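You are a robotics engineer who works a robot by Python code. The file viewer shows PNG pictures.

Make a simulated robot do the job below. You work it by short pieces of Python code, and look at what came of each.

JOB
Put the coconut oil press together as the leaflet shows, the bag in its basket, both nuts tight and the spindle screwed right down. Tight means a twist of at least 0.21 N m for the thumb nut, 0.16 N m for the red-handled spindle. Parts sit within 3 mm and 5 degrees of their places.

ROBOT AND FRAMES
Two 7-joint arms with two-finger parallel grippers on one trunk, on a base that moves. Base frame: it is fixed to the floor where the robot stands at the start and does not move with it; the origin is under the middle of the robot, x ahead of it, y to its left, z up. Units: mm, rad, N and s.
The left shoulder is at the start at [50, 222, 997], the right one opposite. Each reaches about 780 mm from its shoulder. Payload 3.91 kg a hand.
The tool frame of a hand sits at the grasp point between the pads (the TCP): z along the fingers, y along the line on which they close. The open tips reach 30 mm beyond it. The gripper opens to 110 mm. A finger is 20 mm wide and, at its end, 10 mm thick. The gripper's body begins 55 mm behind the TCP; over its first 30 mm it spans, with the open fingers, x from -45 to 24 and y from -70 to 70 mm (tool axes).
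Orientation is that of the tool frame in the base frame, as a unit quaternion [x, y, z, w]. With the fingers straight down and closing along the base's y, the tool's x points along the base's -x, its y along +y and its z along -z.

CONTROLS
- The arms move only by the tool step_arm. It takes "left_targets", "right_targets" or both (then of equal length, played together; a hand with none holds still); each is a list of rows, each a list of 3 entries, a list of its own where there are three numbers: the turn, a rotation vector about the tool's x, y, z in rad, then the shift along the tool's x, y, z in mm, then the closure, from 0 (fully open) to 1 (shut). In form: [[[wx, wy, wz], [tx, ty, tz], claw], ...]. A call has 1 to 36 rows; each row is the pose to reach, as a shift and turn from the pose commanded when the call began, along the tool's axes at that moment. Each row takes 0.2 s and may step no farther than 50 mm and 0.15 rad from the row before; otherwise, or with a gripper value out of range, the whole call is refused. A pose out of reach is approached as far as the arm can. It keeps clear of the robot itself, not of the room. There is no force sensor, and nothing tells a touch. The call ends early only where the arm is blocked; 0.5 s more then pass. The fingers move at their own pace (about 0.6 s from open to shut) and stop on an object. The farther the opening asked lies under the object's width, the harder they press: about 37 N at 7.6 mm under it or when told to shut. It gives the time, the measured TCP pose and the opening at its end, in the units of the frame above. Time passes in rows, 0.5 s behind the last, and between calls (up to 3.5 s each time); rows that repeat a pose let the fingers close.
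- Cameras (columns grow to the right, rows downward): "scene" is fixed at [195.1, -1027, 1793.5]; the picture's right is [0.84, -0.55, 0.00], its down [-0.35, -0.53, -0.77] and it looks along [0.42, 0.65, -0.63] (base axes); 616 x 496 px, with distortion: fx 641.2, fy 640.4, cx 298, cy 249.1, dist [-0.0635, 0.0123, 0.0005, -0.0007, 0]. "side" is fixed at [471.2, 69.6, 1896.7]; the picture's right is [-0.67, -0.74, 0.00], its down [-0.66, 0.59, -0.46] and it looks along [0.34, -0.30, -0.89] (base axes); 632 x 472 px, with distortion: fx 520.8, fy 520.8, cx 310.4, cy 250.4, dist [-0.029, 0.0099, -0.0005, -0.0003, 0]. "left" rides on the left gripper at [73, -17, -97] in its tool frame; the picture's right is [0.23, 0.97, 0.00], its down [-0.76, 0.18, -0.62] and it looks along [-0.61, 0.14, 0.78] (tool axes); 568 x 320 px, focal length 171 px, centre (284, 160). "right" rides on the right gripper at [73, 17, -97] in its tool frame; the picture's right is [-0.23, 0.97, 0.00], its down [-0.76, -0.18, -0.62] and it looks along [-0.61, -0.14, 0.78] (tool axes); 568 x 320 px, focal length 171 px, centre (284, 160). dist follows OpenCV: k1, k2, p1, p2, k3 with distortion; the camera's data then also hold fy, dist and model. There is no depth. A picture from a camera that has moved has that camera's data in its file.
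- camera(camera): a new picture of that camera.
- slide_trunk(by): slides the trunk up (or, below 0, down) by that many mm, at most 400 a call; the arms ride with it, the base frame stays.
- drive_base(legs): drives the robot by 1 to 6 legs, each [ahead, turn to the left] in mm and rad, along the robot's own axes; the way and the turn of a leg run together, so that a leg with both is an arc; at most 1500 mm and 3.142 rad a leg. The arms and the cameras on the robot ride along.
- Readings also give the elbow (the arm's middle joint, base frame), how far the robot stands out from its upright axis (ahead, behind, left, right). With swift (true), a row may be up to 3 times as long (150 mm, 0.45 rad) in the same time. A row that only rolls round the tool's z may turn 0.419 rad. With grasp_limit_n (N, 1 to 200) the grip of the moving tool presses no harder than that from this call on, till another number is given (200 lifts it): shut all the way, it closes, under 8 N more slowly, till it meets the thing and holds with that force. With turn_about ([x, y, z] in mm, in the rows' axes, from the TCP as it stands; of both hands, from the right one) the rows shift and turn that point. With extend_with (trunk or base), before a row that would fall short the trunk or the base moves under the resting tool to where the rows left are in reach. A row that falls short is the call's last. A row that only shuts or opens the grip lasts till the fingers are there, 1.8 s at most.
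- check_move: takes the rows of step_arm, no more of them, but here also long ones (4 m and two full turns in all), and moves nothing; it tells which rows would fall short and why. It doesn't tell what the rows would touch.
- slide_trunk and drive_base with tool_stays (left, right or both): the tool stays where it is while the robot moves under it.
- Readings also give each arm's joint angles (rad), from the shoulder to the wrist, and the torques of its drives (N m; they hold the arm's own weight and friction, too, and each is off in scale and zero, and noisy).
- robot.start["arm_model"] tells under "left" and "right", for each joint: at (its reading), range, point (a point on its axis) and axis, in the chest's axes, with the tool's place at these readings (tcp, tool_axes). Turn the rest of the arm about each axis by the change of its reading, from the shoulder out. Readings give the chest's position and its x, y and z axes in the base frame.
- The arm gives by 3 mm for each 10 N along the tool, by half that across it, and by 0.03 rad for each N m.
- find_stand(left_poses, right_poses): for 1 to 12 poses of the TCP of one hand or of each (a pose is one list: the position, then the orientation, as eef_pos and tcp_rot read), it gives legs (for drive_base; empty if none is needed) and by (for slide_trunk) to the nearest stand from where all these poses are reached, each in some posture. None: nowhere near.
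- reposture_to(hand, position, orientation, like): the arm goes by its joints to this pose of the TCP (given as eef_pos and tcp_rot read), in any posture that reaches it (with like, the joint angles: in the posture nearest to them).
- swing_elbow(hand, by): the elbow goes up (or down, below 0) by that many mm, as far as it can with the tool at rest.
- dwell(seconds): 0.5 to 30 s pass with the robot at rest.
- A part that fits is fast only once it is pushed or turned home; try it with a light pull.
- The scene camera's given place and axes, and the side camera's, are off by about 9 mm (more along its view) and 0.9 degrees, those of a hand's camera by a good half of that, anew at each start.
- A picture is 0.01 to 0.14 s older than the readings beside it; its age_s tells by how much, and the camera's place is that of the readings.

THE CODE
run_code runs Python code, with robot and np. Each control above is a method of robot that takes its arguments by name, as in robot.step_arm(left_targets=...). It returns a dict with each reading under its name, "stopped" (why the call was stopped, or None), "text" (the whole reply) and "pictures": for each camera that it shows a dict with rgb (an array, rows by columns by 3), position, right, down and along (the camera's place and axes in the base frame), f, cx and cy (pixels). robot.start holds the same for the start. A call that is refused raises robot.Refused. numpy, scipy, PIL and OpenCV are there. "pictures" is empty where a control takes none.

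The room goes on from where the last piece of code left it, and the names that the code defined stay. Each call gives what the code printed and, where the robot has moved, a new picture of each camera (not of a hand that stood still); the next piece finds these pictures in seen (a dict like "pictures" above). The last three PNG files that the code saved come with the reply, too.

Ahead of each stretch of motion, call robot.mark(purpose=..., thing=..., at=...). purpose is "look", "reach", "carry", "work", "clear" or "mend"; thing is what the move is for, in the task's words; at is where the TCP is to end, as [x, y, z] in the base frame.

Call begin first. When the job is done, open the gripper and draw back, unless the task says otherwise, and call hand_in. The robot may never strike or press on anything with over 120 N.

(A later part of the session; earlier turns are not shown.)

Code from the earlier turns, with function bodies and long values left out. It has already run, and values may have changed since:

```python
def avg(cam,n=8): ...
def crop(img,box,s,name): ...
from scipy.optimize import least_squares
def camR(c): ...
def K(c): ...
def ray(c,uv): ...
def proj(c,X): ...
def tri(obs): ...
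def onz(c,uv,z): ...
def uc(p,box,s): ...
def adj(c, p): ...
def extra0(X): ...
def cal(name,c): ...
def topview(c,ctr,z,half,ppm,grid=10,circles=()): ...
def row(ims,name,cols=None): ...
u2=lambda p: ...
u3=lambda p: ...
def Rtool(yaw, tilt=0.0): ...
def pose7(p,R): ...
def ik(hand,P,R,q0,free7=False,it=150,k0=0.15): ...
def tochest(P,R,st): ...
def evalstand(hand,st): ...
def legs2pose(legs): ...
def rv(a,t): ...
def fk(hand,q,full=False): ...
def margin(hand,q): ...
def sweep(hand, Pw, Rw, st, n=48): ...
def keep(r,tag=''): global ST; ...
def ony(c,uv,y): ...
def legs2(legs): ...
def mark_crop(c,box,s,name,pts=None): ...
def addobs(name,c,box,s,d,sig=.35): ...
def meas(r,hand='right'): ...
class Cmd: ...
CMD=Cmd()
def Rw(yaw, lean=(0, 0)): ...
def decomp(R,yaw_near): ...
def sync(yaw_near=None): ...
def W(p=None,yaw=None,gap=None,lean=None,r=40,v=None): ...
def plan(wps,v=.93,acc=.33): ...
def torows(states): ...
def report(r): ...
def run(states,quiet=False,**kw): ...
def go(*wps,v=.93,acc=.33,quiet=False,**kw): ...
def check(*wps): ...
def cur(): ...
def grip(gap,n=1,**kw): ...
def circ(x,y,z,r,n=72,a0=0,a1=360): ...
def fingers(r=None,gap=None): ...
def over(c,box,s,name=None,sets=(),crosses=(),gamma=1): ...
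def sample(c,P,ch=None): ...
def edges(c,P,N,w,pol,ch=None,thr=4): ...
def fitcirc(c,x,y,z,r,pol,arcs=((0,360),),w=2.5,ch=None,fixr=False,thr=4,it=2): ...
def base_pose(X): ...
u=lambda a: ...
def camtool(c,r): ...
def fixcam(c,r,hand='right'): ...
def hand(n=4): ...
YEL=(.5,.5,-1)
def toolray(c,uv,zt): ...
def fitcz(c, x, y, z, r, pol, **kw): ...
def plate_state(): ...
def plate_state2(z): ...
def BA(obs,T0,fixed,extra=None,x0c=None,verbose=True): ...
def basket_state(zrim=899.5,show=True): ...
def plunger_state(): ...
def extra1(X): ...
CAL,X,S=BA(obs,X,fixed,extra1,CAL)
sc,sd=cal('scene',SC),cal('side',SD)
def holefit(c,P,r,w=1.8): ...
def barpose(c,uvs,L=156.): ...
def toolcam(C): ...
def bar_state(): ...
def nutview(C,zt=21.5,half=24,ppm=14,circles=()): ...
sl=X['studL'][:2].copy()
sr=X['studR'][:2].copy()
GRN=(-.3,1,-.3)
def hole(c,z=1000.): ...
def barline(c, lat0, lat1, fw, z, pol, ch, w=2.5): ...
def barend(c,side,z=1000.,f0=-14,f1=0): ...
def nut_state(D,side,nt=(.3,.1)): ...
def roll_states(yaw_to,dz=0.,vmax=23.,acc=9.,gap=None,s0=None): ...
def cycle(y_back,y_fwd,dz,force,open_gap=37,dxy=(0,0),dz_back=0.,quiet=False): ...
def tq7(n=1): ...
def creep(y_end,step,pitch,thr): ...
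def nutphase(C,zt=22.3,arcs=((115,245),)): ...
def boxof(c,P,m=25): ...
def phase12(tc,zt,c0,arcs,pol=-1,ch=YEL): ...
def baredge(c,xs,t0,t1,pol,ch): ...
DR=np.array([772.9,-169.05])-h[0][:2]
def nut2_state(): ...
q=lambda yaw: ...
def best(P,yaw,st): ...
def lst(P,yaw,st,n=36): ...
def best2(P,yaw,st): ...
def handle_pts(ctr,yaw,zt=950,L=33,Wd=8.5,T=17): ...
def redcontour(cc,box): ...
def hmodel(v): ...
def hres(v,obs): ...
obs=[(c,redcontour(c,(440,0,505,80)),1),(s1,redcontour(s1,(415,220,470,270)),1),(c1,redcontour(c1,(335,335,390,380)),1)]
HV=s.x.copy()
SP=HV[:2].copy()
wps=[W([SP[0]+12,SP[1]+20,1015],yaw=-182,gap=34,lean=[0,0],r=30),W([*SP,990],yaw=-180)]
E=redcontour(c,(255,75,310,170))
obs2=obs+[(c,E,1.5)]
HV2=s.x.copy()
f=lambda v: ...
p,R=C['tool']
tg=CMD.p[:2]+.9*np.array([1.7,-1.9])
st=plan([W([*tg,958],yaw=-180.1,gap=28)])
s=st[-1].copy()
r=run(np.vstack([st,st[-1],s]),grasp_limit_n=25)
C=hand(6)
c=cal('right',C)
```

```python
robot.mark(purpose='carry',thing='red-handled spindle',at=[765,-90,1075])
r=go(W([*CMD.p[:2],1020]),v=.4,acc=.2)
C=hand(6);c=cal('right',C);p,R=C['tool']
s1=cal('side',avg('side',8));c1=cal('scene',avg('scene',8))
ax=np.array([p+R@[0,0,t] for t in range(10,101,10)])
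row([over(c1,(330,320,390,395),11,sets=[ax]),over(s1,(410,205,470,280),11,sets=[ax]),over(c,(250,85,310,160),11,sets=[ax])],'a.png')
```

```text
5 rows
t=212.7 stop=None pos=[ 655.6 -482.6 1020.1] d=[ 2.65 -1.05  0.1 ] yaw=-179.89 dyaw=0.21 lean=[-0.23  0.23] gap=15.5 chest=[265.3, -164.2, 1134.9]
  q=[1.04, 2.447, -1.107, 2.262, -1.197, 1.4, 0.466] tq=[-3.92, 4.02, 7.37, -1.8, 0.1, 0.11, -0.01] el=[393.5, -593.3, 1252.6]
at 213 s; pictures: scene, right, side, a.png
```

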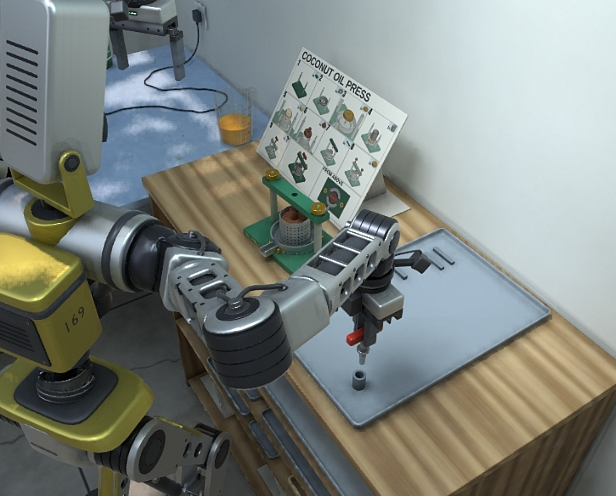

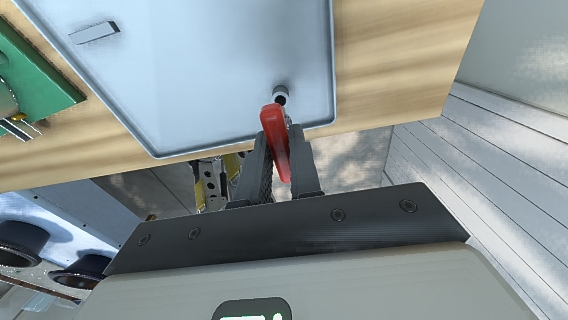

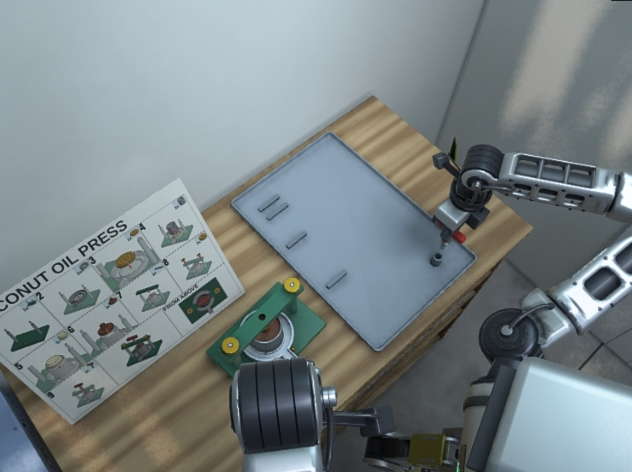

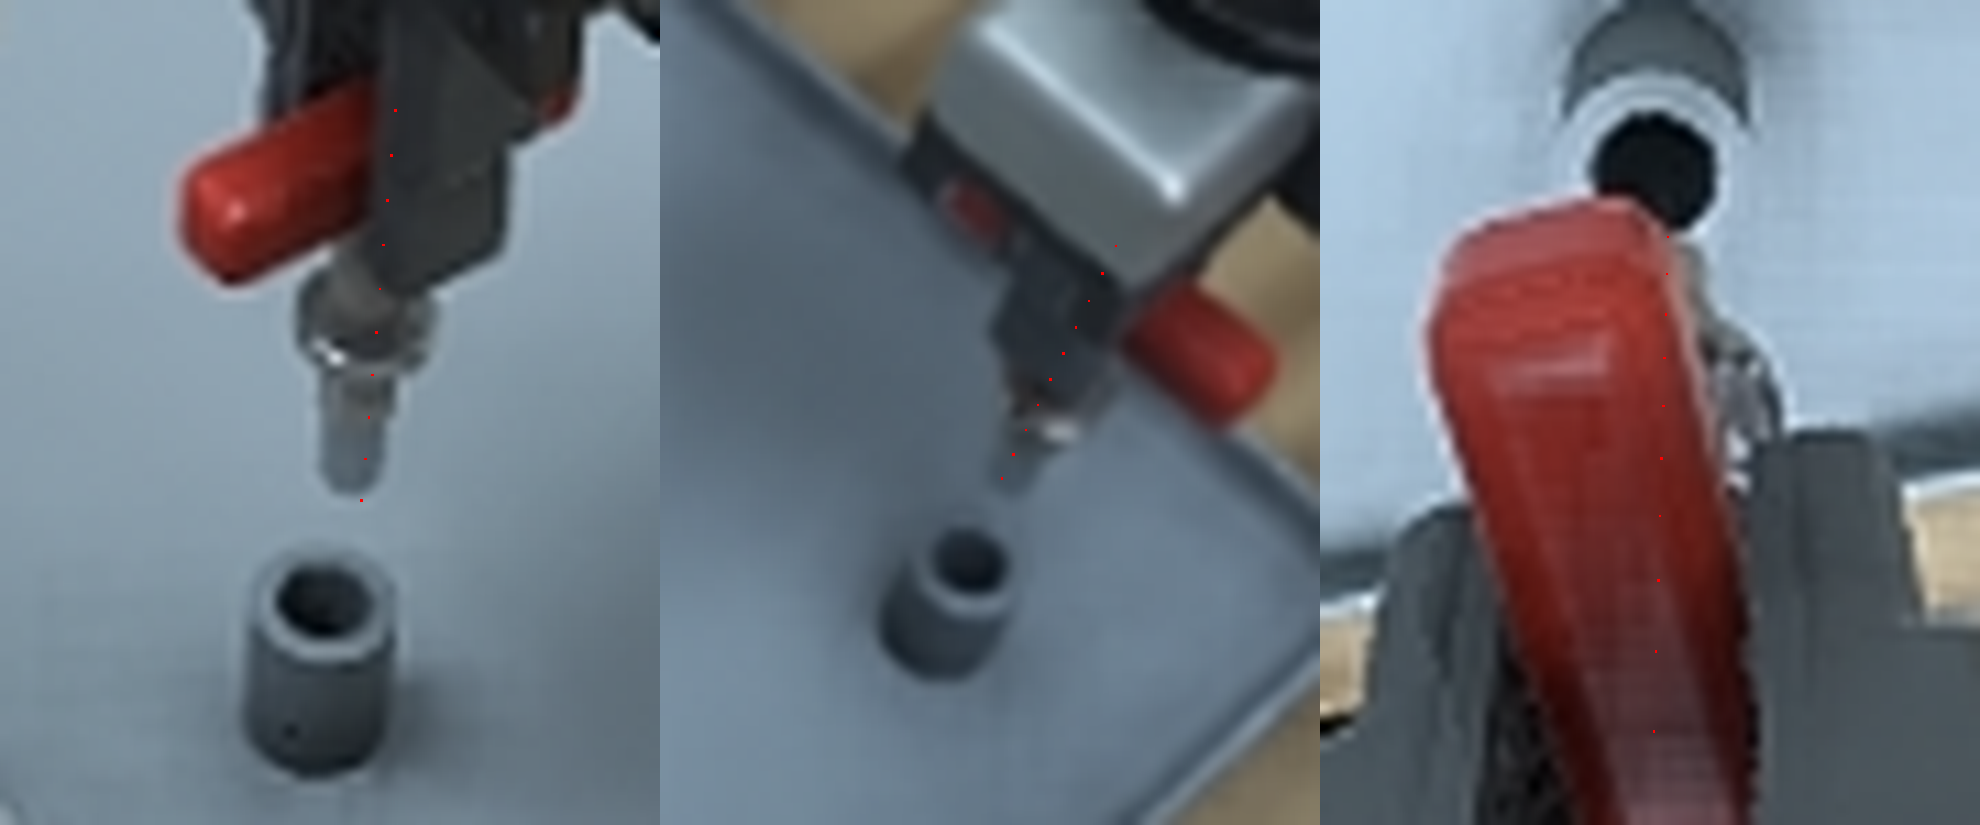

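```python
C=hand(12);c=cal('right',C);tc=toolcam(C);p,R=C['tool']
def sp_model(x=0,y=0,rs=5.2,zt=93,rc=11,zc=(50,56),tx=0,ty=0):
    o=lambda z:(x+tx*(z-14),y+ty*(z-14))
    return [circ(*o(zt),-zt,rs,40),np.vstack([circ(*o(z),-z,rs,40) for z in (75,)]),np.vstack([circ(*o(z),-z,rc,60) for z in zc])]
# handle pose in the tool frame
E=redcontour(tc,(250,95,300,190));k=(E[:,1]<131)|(E[:,1]>178)&(E[:,0]<288.5);E=E[k]
f=lambda v:hres(np.r_[v[0],v[1],v[2],v[3],HV2[4:]],[(tc,E,1)])
s=least_squares(f,[0,0,-14,0],loss='soft_l1',f_scale=.3);print('handle in tool',s.x,np.median(np.abs(s.fun)))
f=lambda v:hres(np.r_[v[0],v[1],-14,v[2],HV2[4:]],[(tc,E,1)])
s=least_squares(f,[0,0,0],loss='soft_l1',f_scale=.3);print('handle in tool',s.x,np.median(np.abs(s.fun)))
def ph(px,box,sc_): return (np.array(px)+.5)/sc_-.5+box
tipS=ph((351,468),(330,320),11);tipD=ph((1013-660,478),(410,205),11)
colS=ph((366,318),(330,320),11);colD=ph((1062-660,402),(410,205),11)
holS=ph((323,601),(330,320),11);holD=ph((970-660,565),(410,205),11)
for n,a,b in(('tip',tipS,tipD),('collar',colS,colD),('holder',holS,holD)):
    P,e=tri([(c1,a),(s1,b)]);print(n,P,np.round(e,2),'tool',R.T@(P-p))
print('holder by hand cam',fitcirc(c,652,-479.5,896,7.5,1,arcs=((-80,80),),w=3)[:3])
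row([over(tc,(272,98,296,134),26,gamma=.7),over(tc,(272,98,296,134),26,sets=sp_model(),gamma=.7)],'a.png')
```

```text
handle in tool [  0.33  -0.56 -14.46  -0.17] 0.2165019094603906
handle in tool [ 0.51 -0.68 -0.1 ] 0.18090458894062067
tip [ 653.22 -480.92  926.97] [0.72 0.72] tool [-1.97 -1.85 93.18]
collar [ 652.47 -480.58  961.92] [2.11 2.11] tool [-2.88 -2.09 58.24]
holder [ 651.92 -479.    893.14] [0.19 0.19] tool [ -3.1   -3.88 127.01]
holder by hand cam (array([ 653.29, -480.45,    7.52]), np.float64(0.1480930991801035), 53)
at 213 s; pictures: a.png
```

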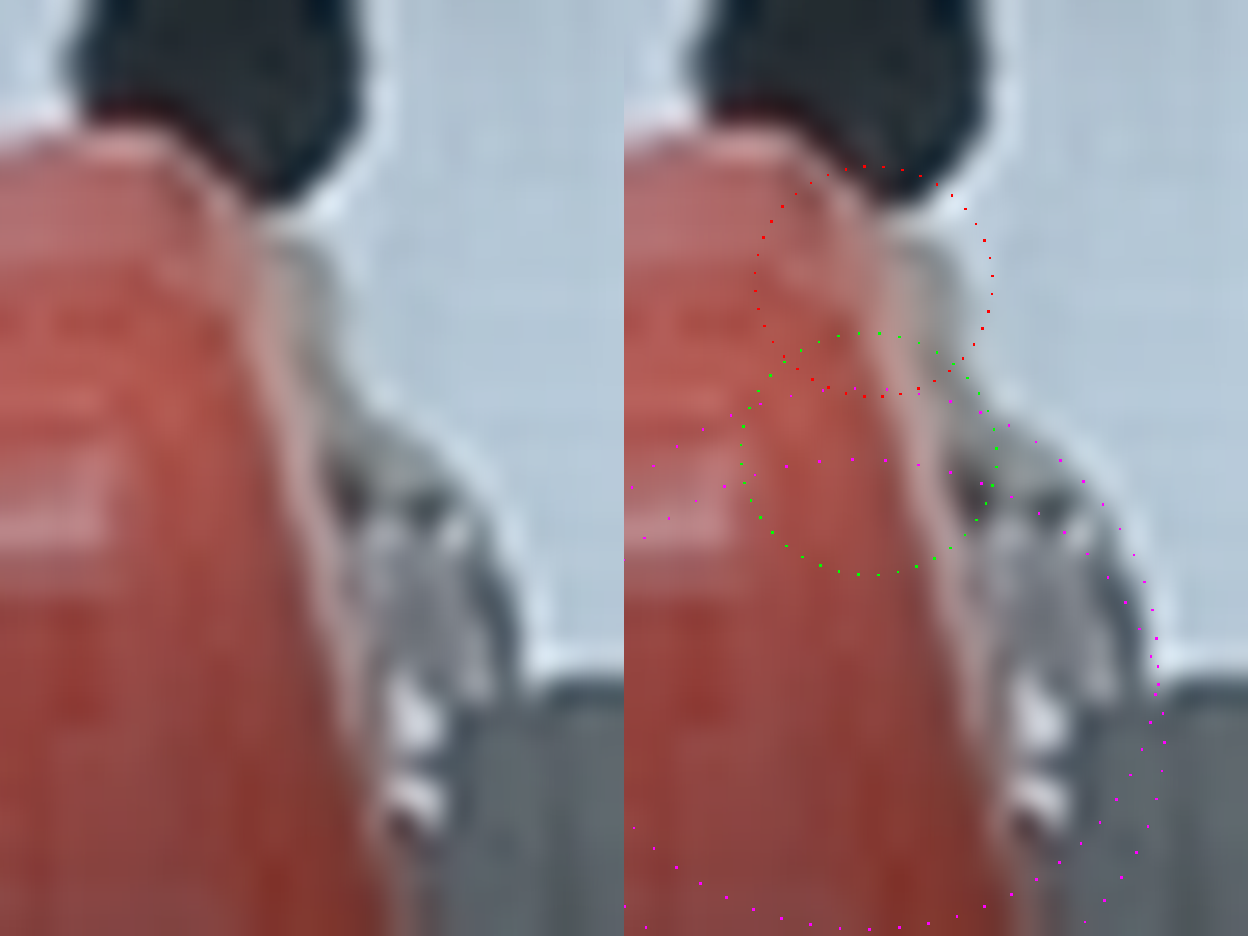

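```python
HO=np.array([765.2,-89.9])
def carry(yw): return [W([690,-340,1122],yaw=-180+(yw+180)*.42,r=90),W([*HO+[-3,-8],1128],yaw=yw-8,r=25),W([*HO,1112],yaw=yw)]
for yw in (55,62,68):
    print(yw);check(*carry(yw))
    check(*carry(yw),W([*HO,1062],r=0))
st=plan(carry(62)+[W([*HO,1062],r=0)])
idx=np.unique(np.linspace(0,len(st)-1,22).round().astype(int))
for ye in (-255,-265,-275,-285,-298):
    a=np.tile(st[-1],(12,1));a[:,3]=np.linspace(62,ye,13)[1:]
    try: print(ye,robot.check_move(right_targets=torows(np.vstack([st[idx],a])))['text'])
    except robot.Refused as e: print(ye,e)
```

```text
55
33 rows: every row is in reach
33 rows: every row is in reach
62
34 rows: every row is in reach
34 rows: every row is in reach
68
34 rows: every row is in reach
35 rows: every row is in reach
-255 every row is in reach
-265 every row is in reach
-275 every row is in reach
-285 right hand would fall short: row 34 (row 34: joint 2, 7 at its end (1 is at the shoulder); short by 1.0 mm and 0.052 rad; another posture of the arm reaches the last pose; with extend_with the robot looks for a place from which the rows are in reach)
-298 right hand would fall short: row 34 (row 34: joint 2, 7 at its end (1 is at the shoulder); short by 2.0 mm and 0.297 rad; another posture of the arm reaches the last pose; with extend_with the robot looks for a place from which the rows are in reach)
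at 213 s; pictures: scene, side
```

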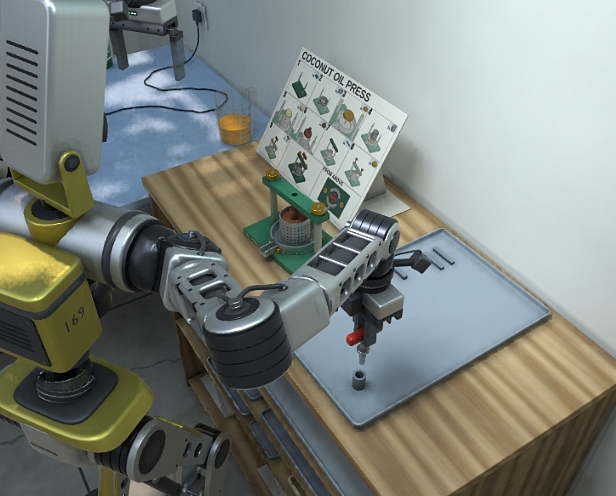

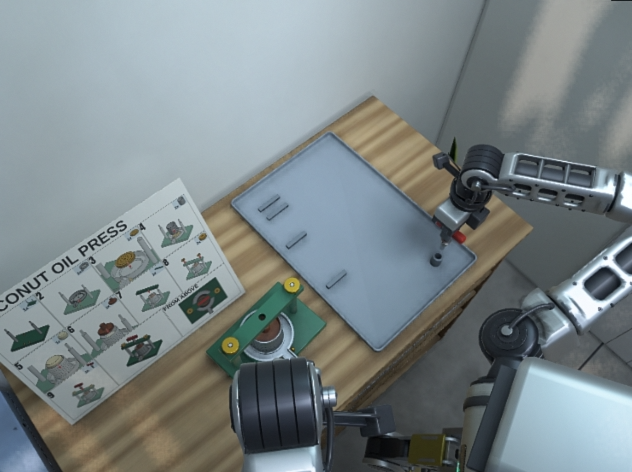

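```python
robot.mark(purpose='carry',thing='red-handled spindle',at=[*HO,1070])
wps=carry(62);wps[-1]=W([*HO,1104],yaw=62)
r=go(*wps)
C=hand(8);c=cal('right',C);p,R=C['tool']
s1=cal('side',avg('side',8));c1=cal('scene',avg('scene',8))
ax=np.array([p+R@[0,0,t] for t in range(13,104,10)]);hc=circ(*HO,1000,6.5,24)
row([over(c1,boxof(c1,ax,22),10,sets=[ax,hc]),topview(c,HO,1000,100,4,circles=[(*HO,6.5)])],'a.png')
```

```text
34 rows
t=219.9 stop=None pos=[ 764.7  -89.2 1102.6] d=[-0.5  0.7 -1.4] yaw=62.01 dyaw=0.01 lean=[0. 0.] gap=15.5 chest=[263.7, -164.8, 1137.6]
  q=[-0.824, 2.452, 1.016, 1.604, -1.019, 1.532, -2.889] tq=[12.86, 2.19, 8.05, -2.25, 0.03, 0.12, 0.06] el=[678.8, -364.7, 1296.3]
at 220 s; pictures: scene, right, side, a.png
```

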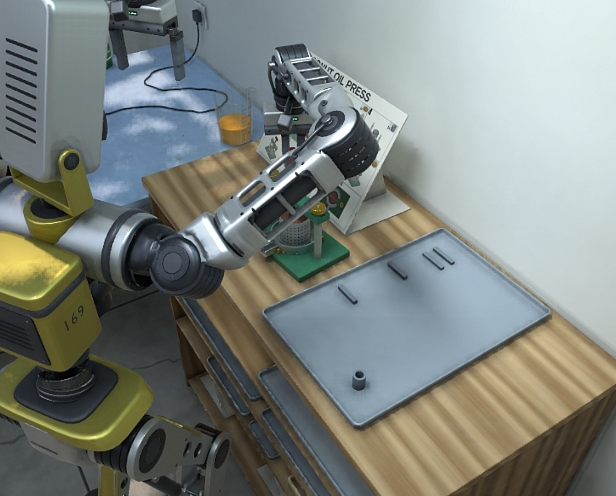

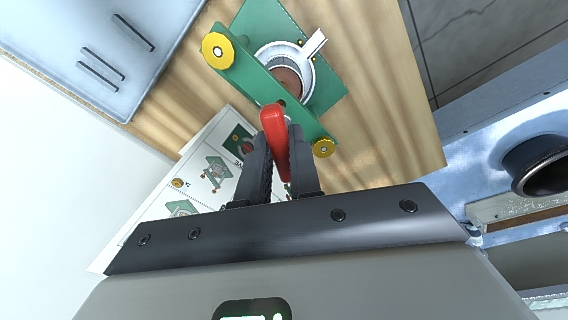

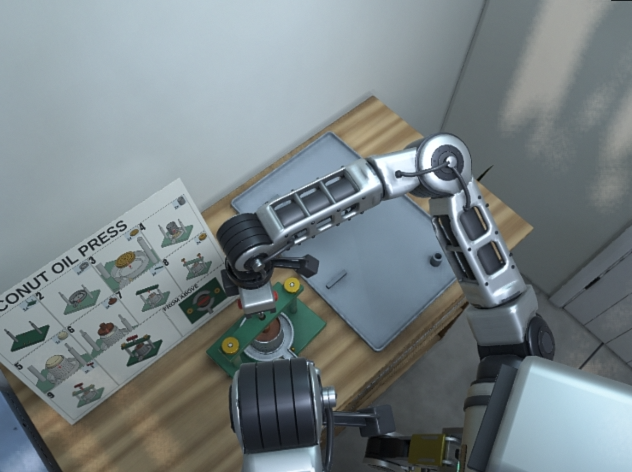

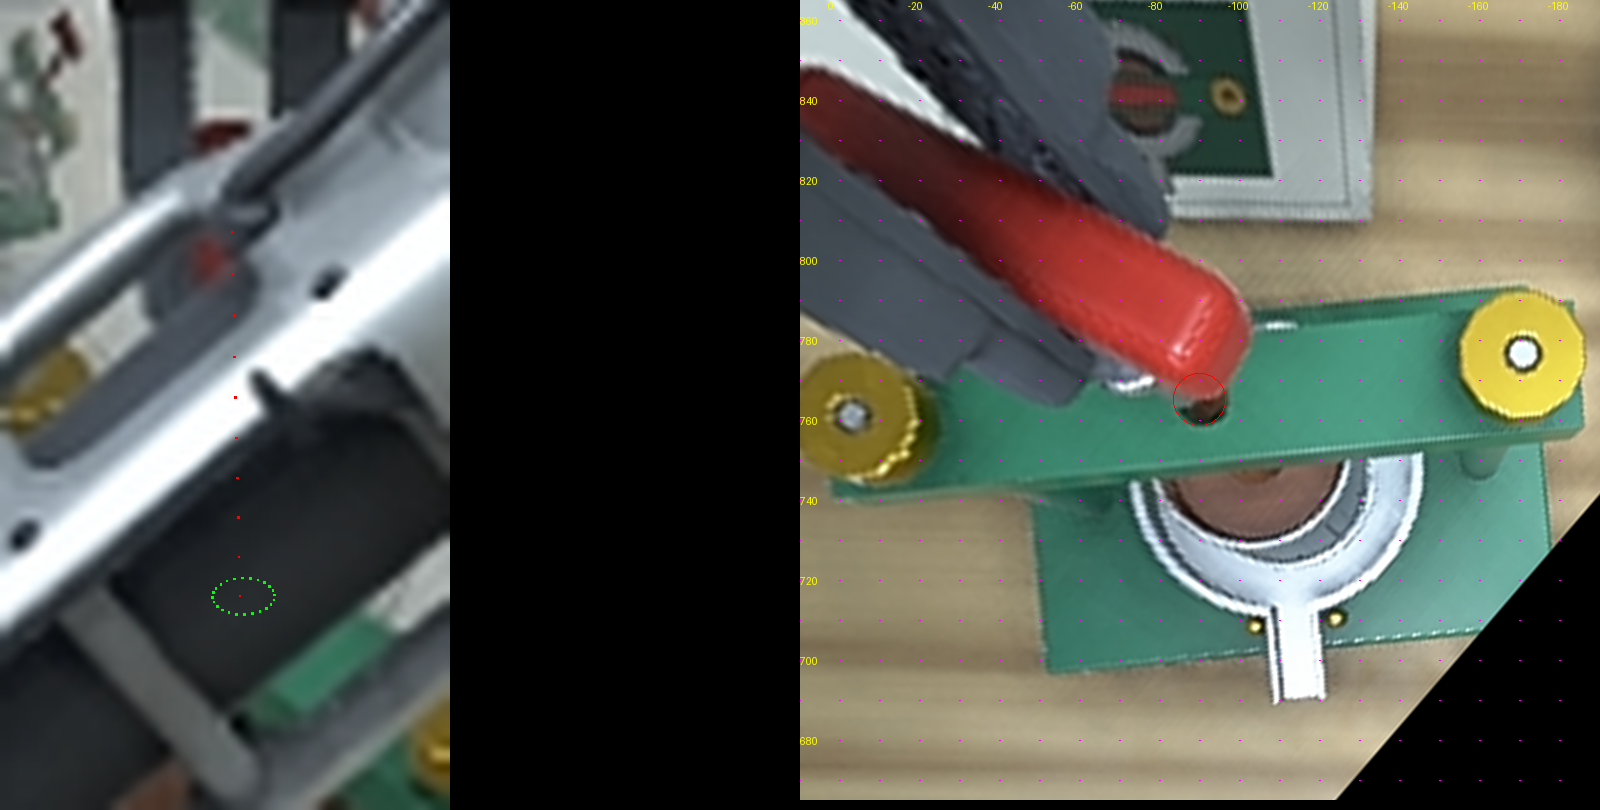

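```python
def refs(c):
    o={}
    for n,s_ in(('L',sl),('R',sr)):
        try: o[n]=fitcirc(c,*s_,1014.3,4.3,1,ch=YEL,w=2,thr=3)[0]
        except Exception as e: o[n]=None
    return o
o=refs(c);print(o,'hole by R',o['R'][:2]-DR,'mid',(o['L'][:2]+o['R'][:2])/2)
h=fitcirc(c,*HO,1000,6.45,1,arcs=((125,285),),ch=GRN,w=2.5,thr=3,fixr=True);print('hole',h[:3])
print('tip',p+R@[-1,-.3,93],'axis',p+R@[0,0,93])
tc=toolcam(C);left=cal('left',avg('left',8)) if 'left' in CAL else avg('left',8)
row([over(s1,boxof(s1,ax[-4:],16),16,sets=[ax,hc]),over(tc,(272,94,296,130),20,gamma=.7,sets=sp_model()[:1]),over(left,boxof(left,ax[-4:],14),16,sets=[ax,hc])],'a.png')
```

```text
{'L': array([757.63, -13.4 ,   3.68]), 'R': array([ 772.  , -168.81,    4.14])} hole by R [765.04 -90.91] mid [764.81 -91.1 ]
hole (array([765.18, -90.61,   6.45]), np.float64(0.05335079185234992), 53)
tip [ 765.54  -88.38 1009.81] axis [ 764.8   -89.12 1009.81]
at 220 s; pictures: a.png
```

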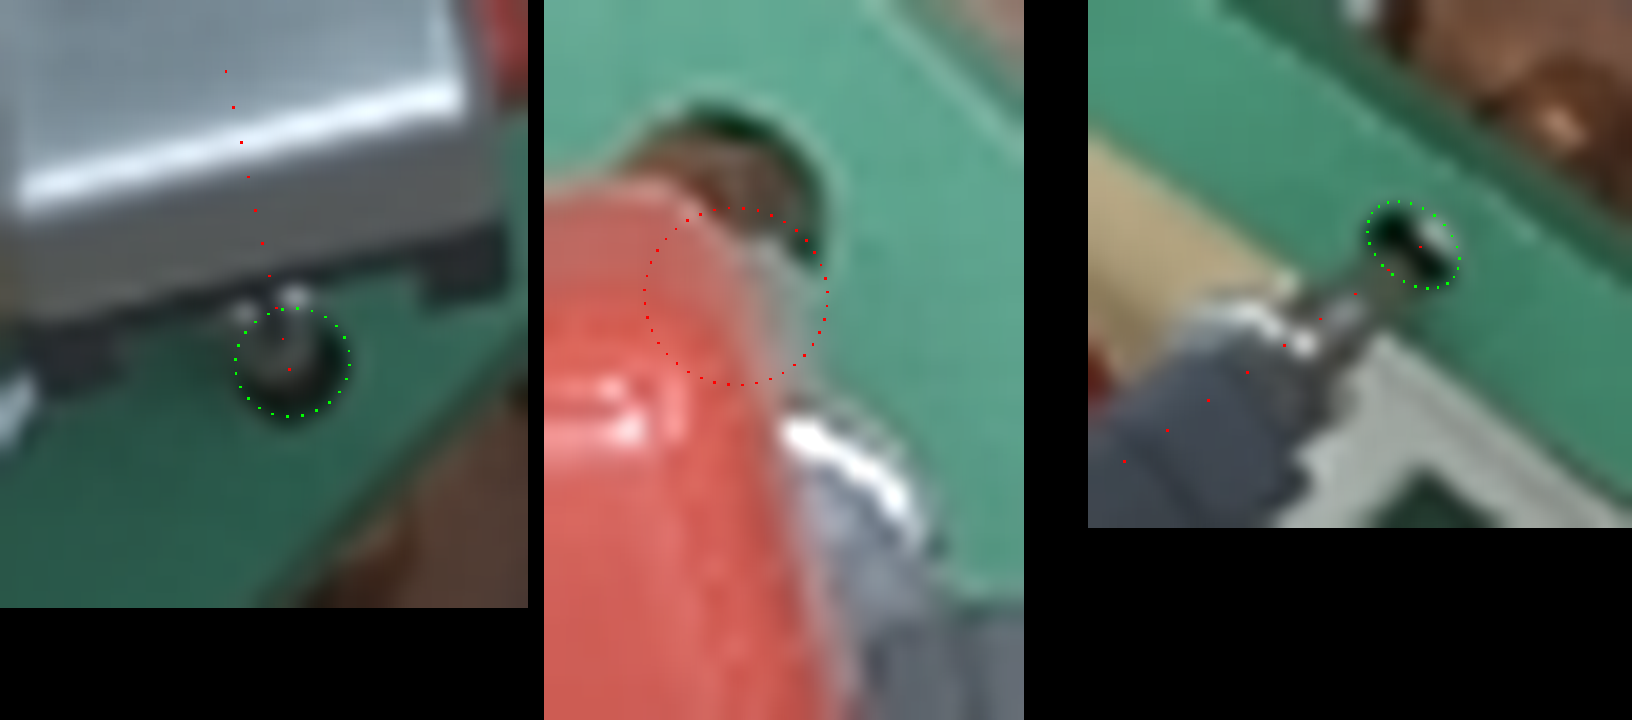

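```python
tgt=CMD.p[:2]+[0,-1.8]
S=np.tile(cur(),(6,1));S[:,:2]=tgt;S[:,2]=[1101,1098,1095,1092,1088,1084]
r=run(S)
def sp_look():
    C=hand(6);c=cal('right',C);p,R=C['tool'];o=refs(c)
    hh=(o['L'][:2]+o['R'][:2])/2+[.35,.45];print('hole',hh,'byR',o['R'][:2]-DR+[.1,.3],'tool axis at bar',(p+R@[0,0,p[2]-1000])[:2],'p',p)
    tc=toolcam(C);E=redcontour(tc,(250,95,300,190));k=(E[:,1]<131)|(E[:,1]>178)&(E[:,0]<288.5);E=E[k]
    s=least_squares(lambda v:hres(np.r_[v[0],v[1],v[2],v[3],HV2[4:]],[(tc,E,1)]),[0,0,-14,0],loss='soft_l1',f_scale=.3);print('handle in tool',s.x)
    left=cal('left',avg('left',6)) if 'left' in CAL else avg('left',6)
    ax=np.array([np.r_[HO,z] for z in range(960,1061,10)])
    row([over(tc,(262,94,306,138),16,gamma=.7),over(left,boxof(left,ax,14),13,sets=[ax,hc])],'a.png')
    return C,c
C,c=sp_look()
```

```text
6 rows
t=221.3 stop=None pos=[ 765.7  -91.8 1085.3] d=[ 0.5 -0.1  1.3] yaw=61.85 dyaw=-0.15 lean=[0. 0.] gap=15.5 chest=[263.8, -164.8, 1137.6]
  q=[-0.845, 2.438, 0.995, 1.639, -1.042, 1.489, -2.875] tq=[12.18, 2.34, 8.08, -1.93, -0.03, 0.03, 0.07] el=[686.2, -367.2, 1290.2]
hole [765.9  -91.12] byR [766.   -91.22] tool axis at bar [765.89 -91.62] p [ 765.83  -91.7  1085.2 ]
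handle in tool [ -0.17  -0.78 -15.49   0.94]
at 221 s; pictures: scene, right, side, a.png
```

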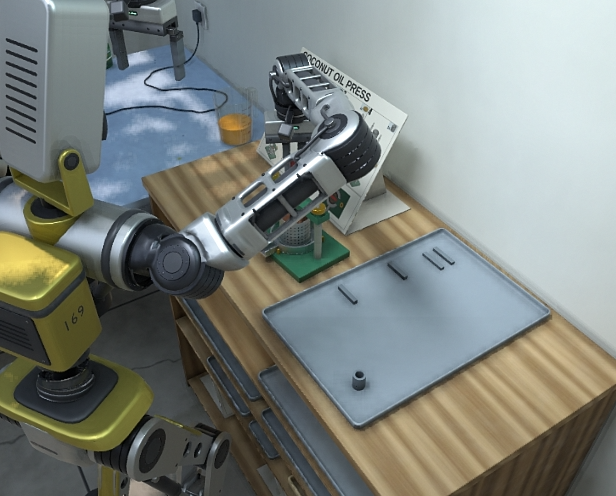

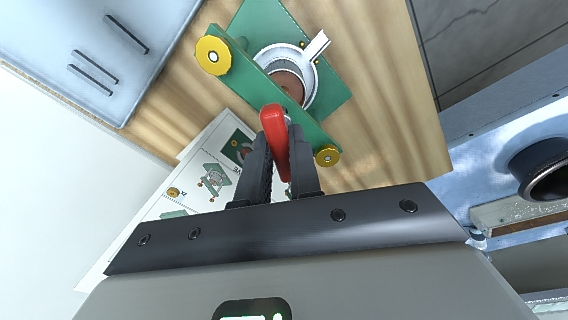

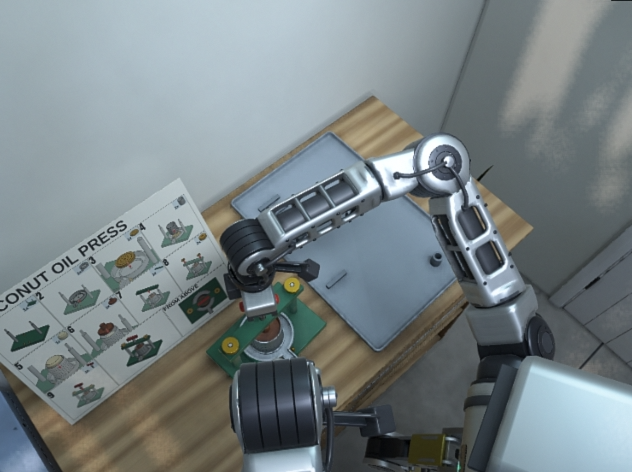

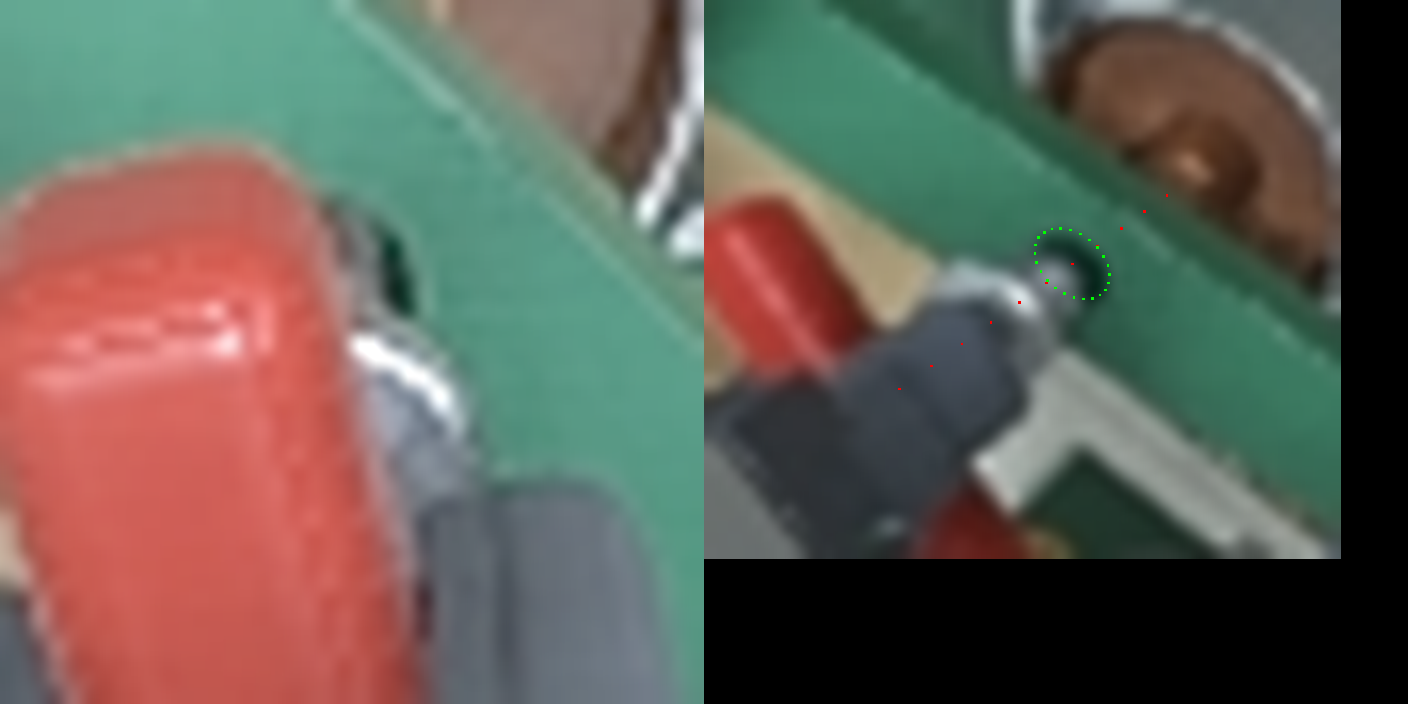

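```python
def lower(z,n):
    S=np.tile(cur(),(n,1));S[:,2]=np.linspace(CMD.p[2],z,n+1)[1:];r=run(S,quiet=True);p,R=meas(r)
    print(z,'d',p-CMD.p,'tq',r['right_joint torques'],r['stopped']);return p[2]-z,r['right_joint torques']
for z,n in((1076,2),(1071,2),(1067,2),(1063,2),(1060,1)):
    d,tq=lower(z,n)
    if d>2.6 or (tq[2]<6.7 and tq[0]<11): break
C,c=sp_look()
```

```text
1076 d [1.3 0.3 0.7] tq [12.1, 2.17, 7.97, -2.1, -0.05, 0.04, -0.03] None
1071 d [1.6 1.2 0.8] tq [11.14, 1.94, 7.21, -2.32, -0.05, 0.19, -0.05] None
1067 d [1.6 1.2 4.8] tq [7.94, 2.42, 4.12, -1.75, -0.44, 0.04, -0.03] None
hole [766.75 -89.98] byR [766.92 -90.16] tool axis at bar [766.75 -90.47] p [ 766.75  -90.56 1071.82]
handle in tool [ -0.14  -0.75 -15.56   0.89]
at 223 s; pictures: scene, right, side, a.png
```

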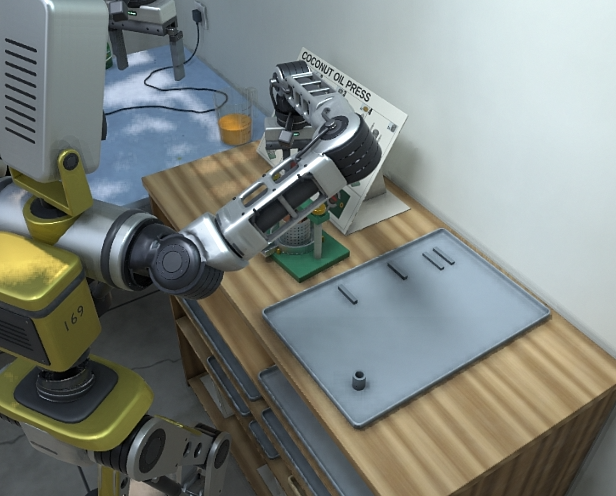

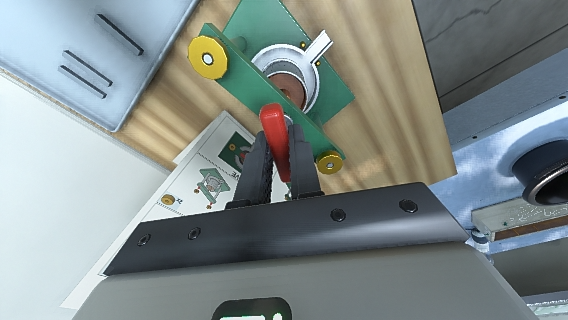

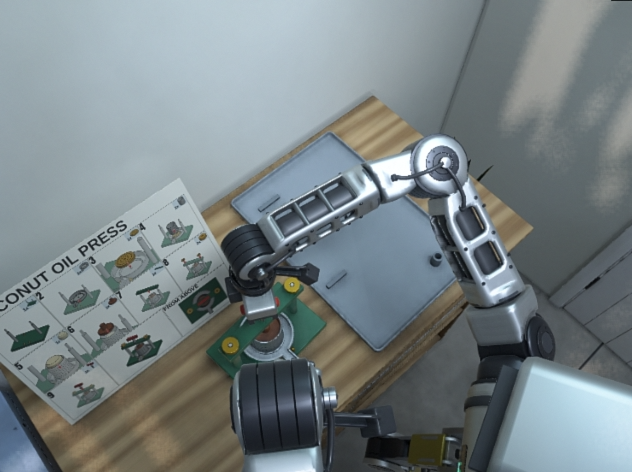

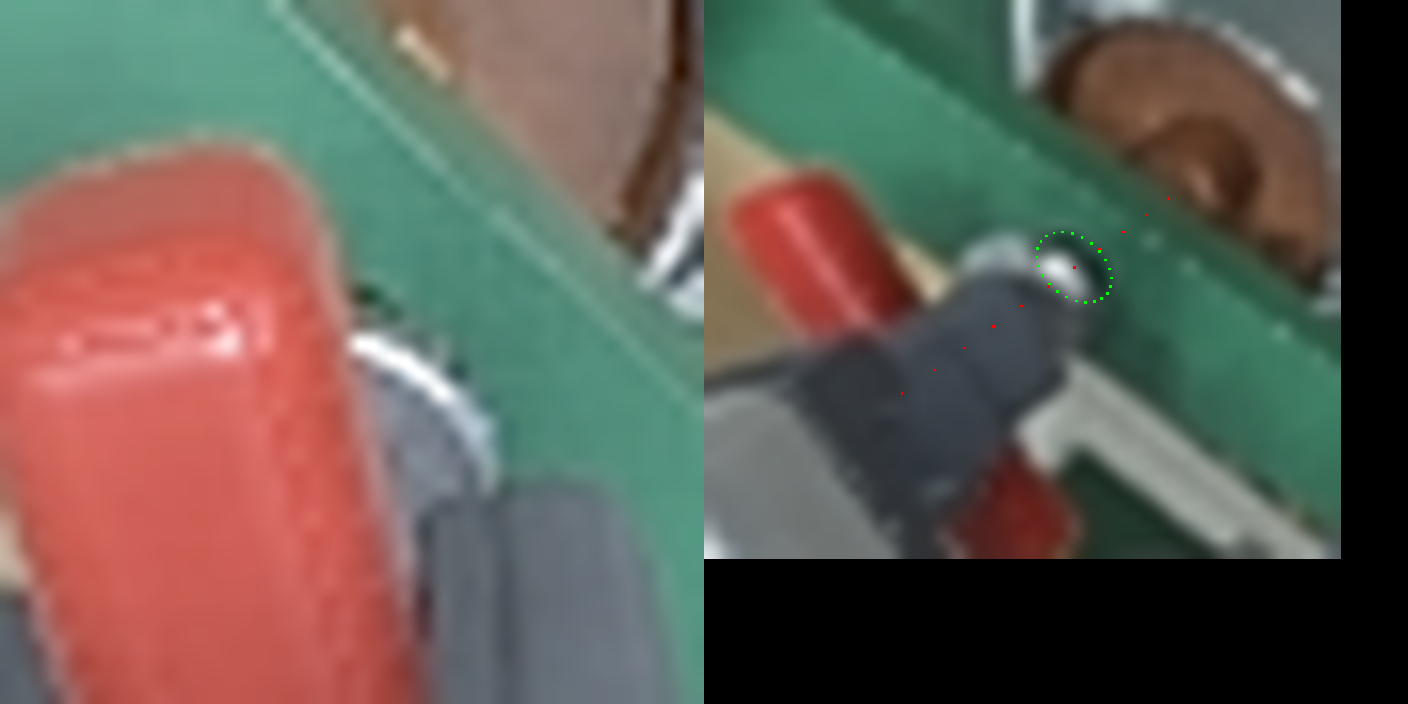

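```python
robot.mark(purpose='work',thing='red-handled spindle',at=[*CMD.p[:2],1059])
r=run(roll_states(-118,0.3,vmax=15,acc=5))
def depth():
    # hand height from the apparent spacing of the two studs, handle depth from its silhouette
    C=hand(6);c=cal('right',C);p,R=C['tool'];o=refs(c)
    print('p',p,'studs',o,'spacing',np.linalg.norm(o['L'][:2]-o['R'][:2]))
    return C,c
C,c=sp_look()
```

```text
14 rows
t=226.4 stop=None pos=[ 767.1  -90.1 1070.5] d=[1.9 1.6 3.2] yaw=-117.74 dyaw=0.26 lean=[0. 0.] gap=15.5 chest=[264.5, -164.9, 1135.8]
  q=[-0.777, 2.491, 0.846, 1.651, -0.972, 1.384, 0.215] tq=[11.32, 2.49, 5.22, -2.3, -0.53, 0.05, 0.09] el=[675.2, -359.1, 1298.9]
hole [766.47 -91.16] byR [765.69 -91.6 ] tool axis at bar [767.13 -89.95] p [ 767.14  -89.88 1070.54]
handle in tool [ -0.13  -0.11 -15.58  -0.31]
at 226 s; pictures: scene, right, side, a.png
```

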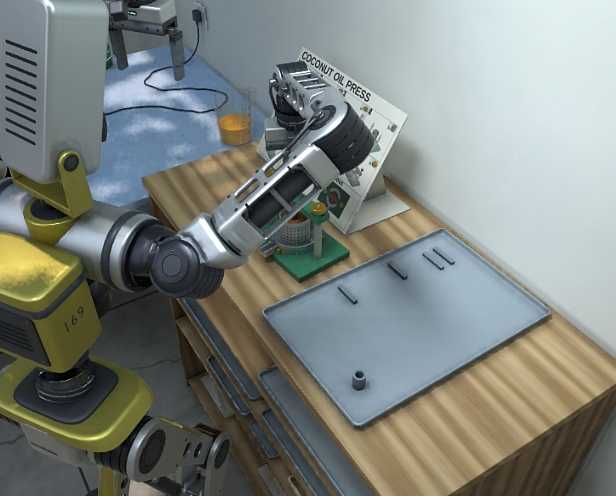

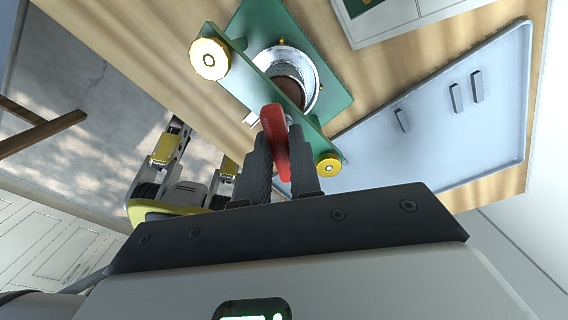

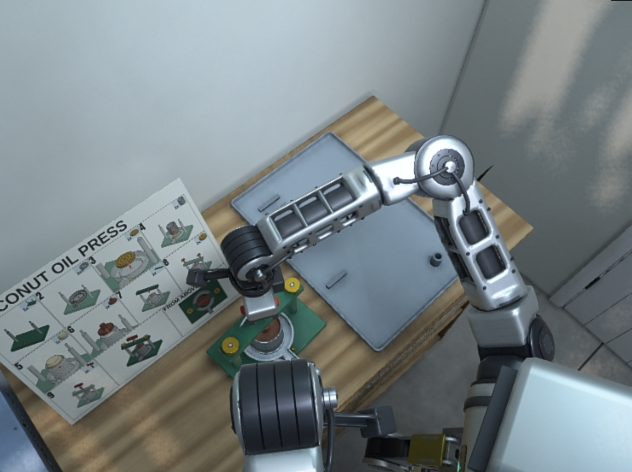

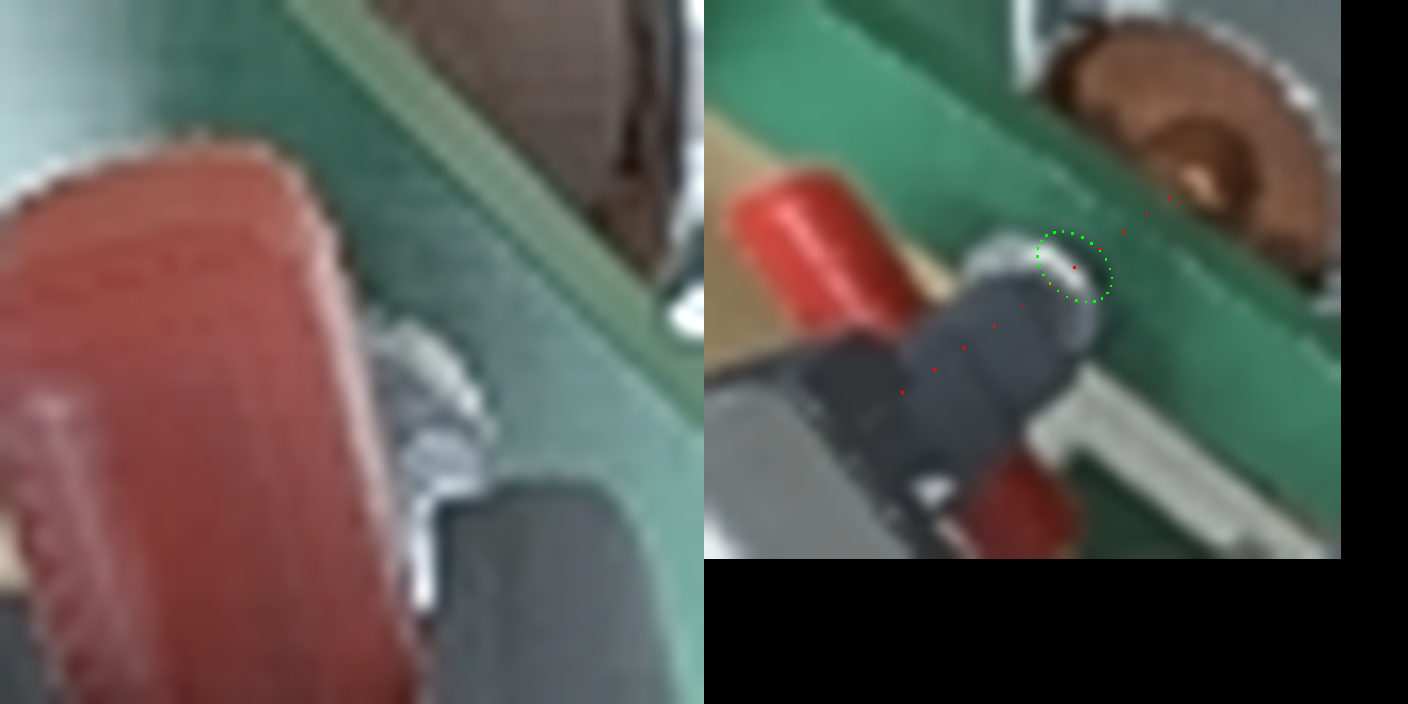

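```python
r=run(roll_states(-268,-0.3,vmax=18,acc=7))
C,c=sp_look()
```

```text
10 rows
t=228.8 stop=None pos=[ 765.8  -90.7 1068.4] d=[0.6 1.  1.4] yaw=-268.22 dyaw=-0.22 lean=[ 0.08 -0.08] gap=15.5 chest=[265.0, -162.7, 1137.0]
  q=[-0.726, 2.522, 0.763, 1.662, -0.92, 1.333, 2.813] tq=[10.95, 2.77, 5.22, -1.81, 0.13, 0.33, 0.08] el=[666.1, -356.9, 1316.3]
Traceback (most recent call last):
  File "code125", line 2, in <module>
    C,c=sp_look()
        ~~~~~~~^^
  File "code122", line 6, in sp_look
    hh=(o['L'][:2]+o['R'][:2])/2+[.35,.45];print('hole',hh,'byR',o['R'][:2]-DR+[.1,.3],'tool axis at bar',(p+R@[0,0,p[2]-1000])[:2],'p',p)
        ~~~~~~^^^^
TypeError: 'NoneType' object is not subscriptable
at 229 s; pictures: scene, right, side
```

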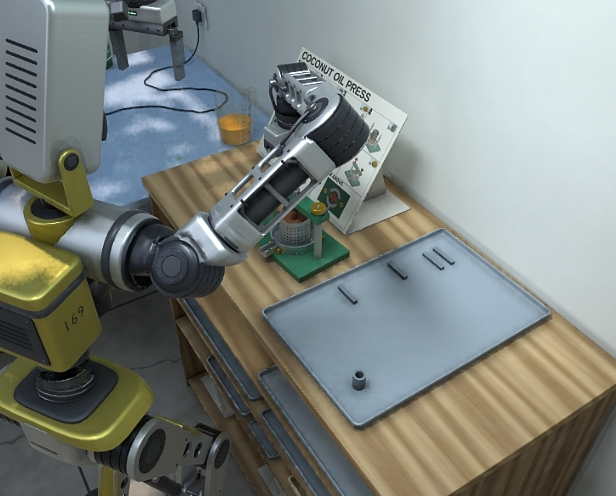

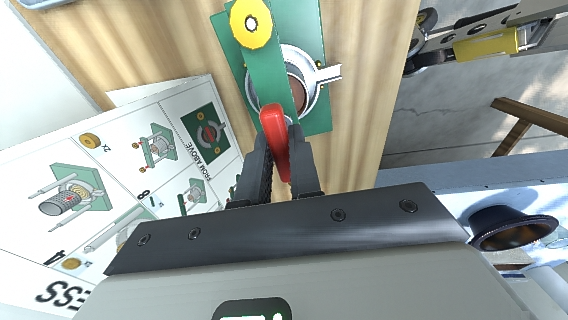

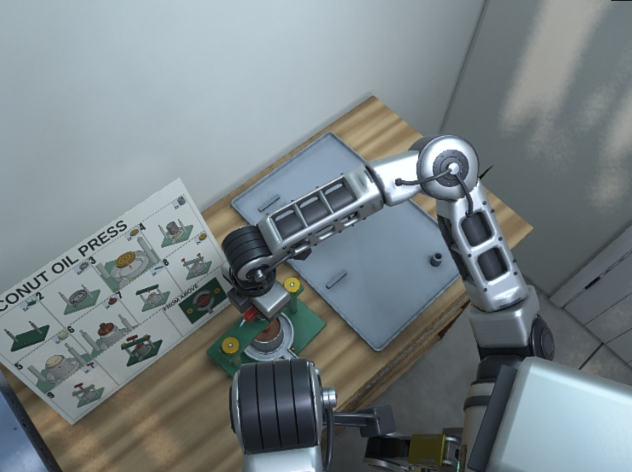

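```python
c0=np.array([651.9,-479.2])
ims=[]
for cc,box in((sc,(345,352,375,394)),):
    ims.append(over(cc,box,20,gamma=.8))
    ims.append(over(cc,box,20,gamma=.8,sets=[circ(*c0,893,11.5,50),circ(*c0,898,11,50),circ(*c0,904,11,50),circ(*c0,864,11.5,50)]))
row(ims,'a.png')
left=cal('left',avg('left',10)) if 'left' in CAL else avg('left',10)
ax=np.array([np.r_[HO,z] for z in range(990,1061,10)]);print('left' in CAL)
row([over(left,boxof(left,ax,14),18),over(left,boxof(left,ax,14),18,sets=[circ(765.3,-90.5,z,11,50) for z in(1000,1008,1014)])],'b.png')
```

```text
True
at 229 s; pictures: a.png, b.png
```

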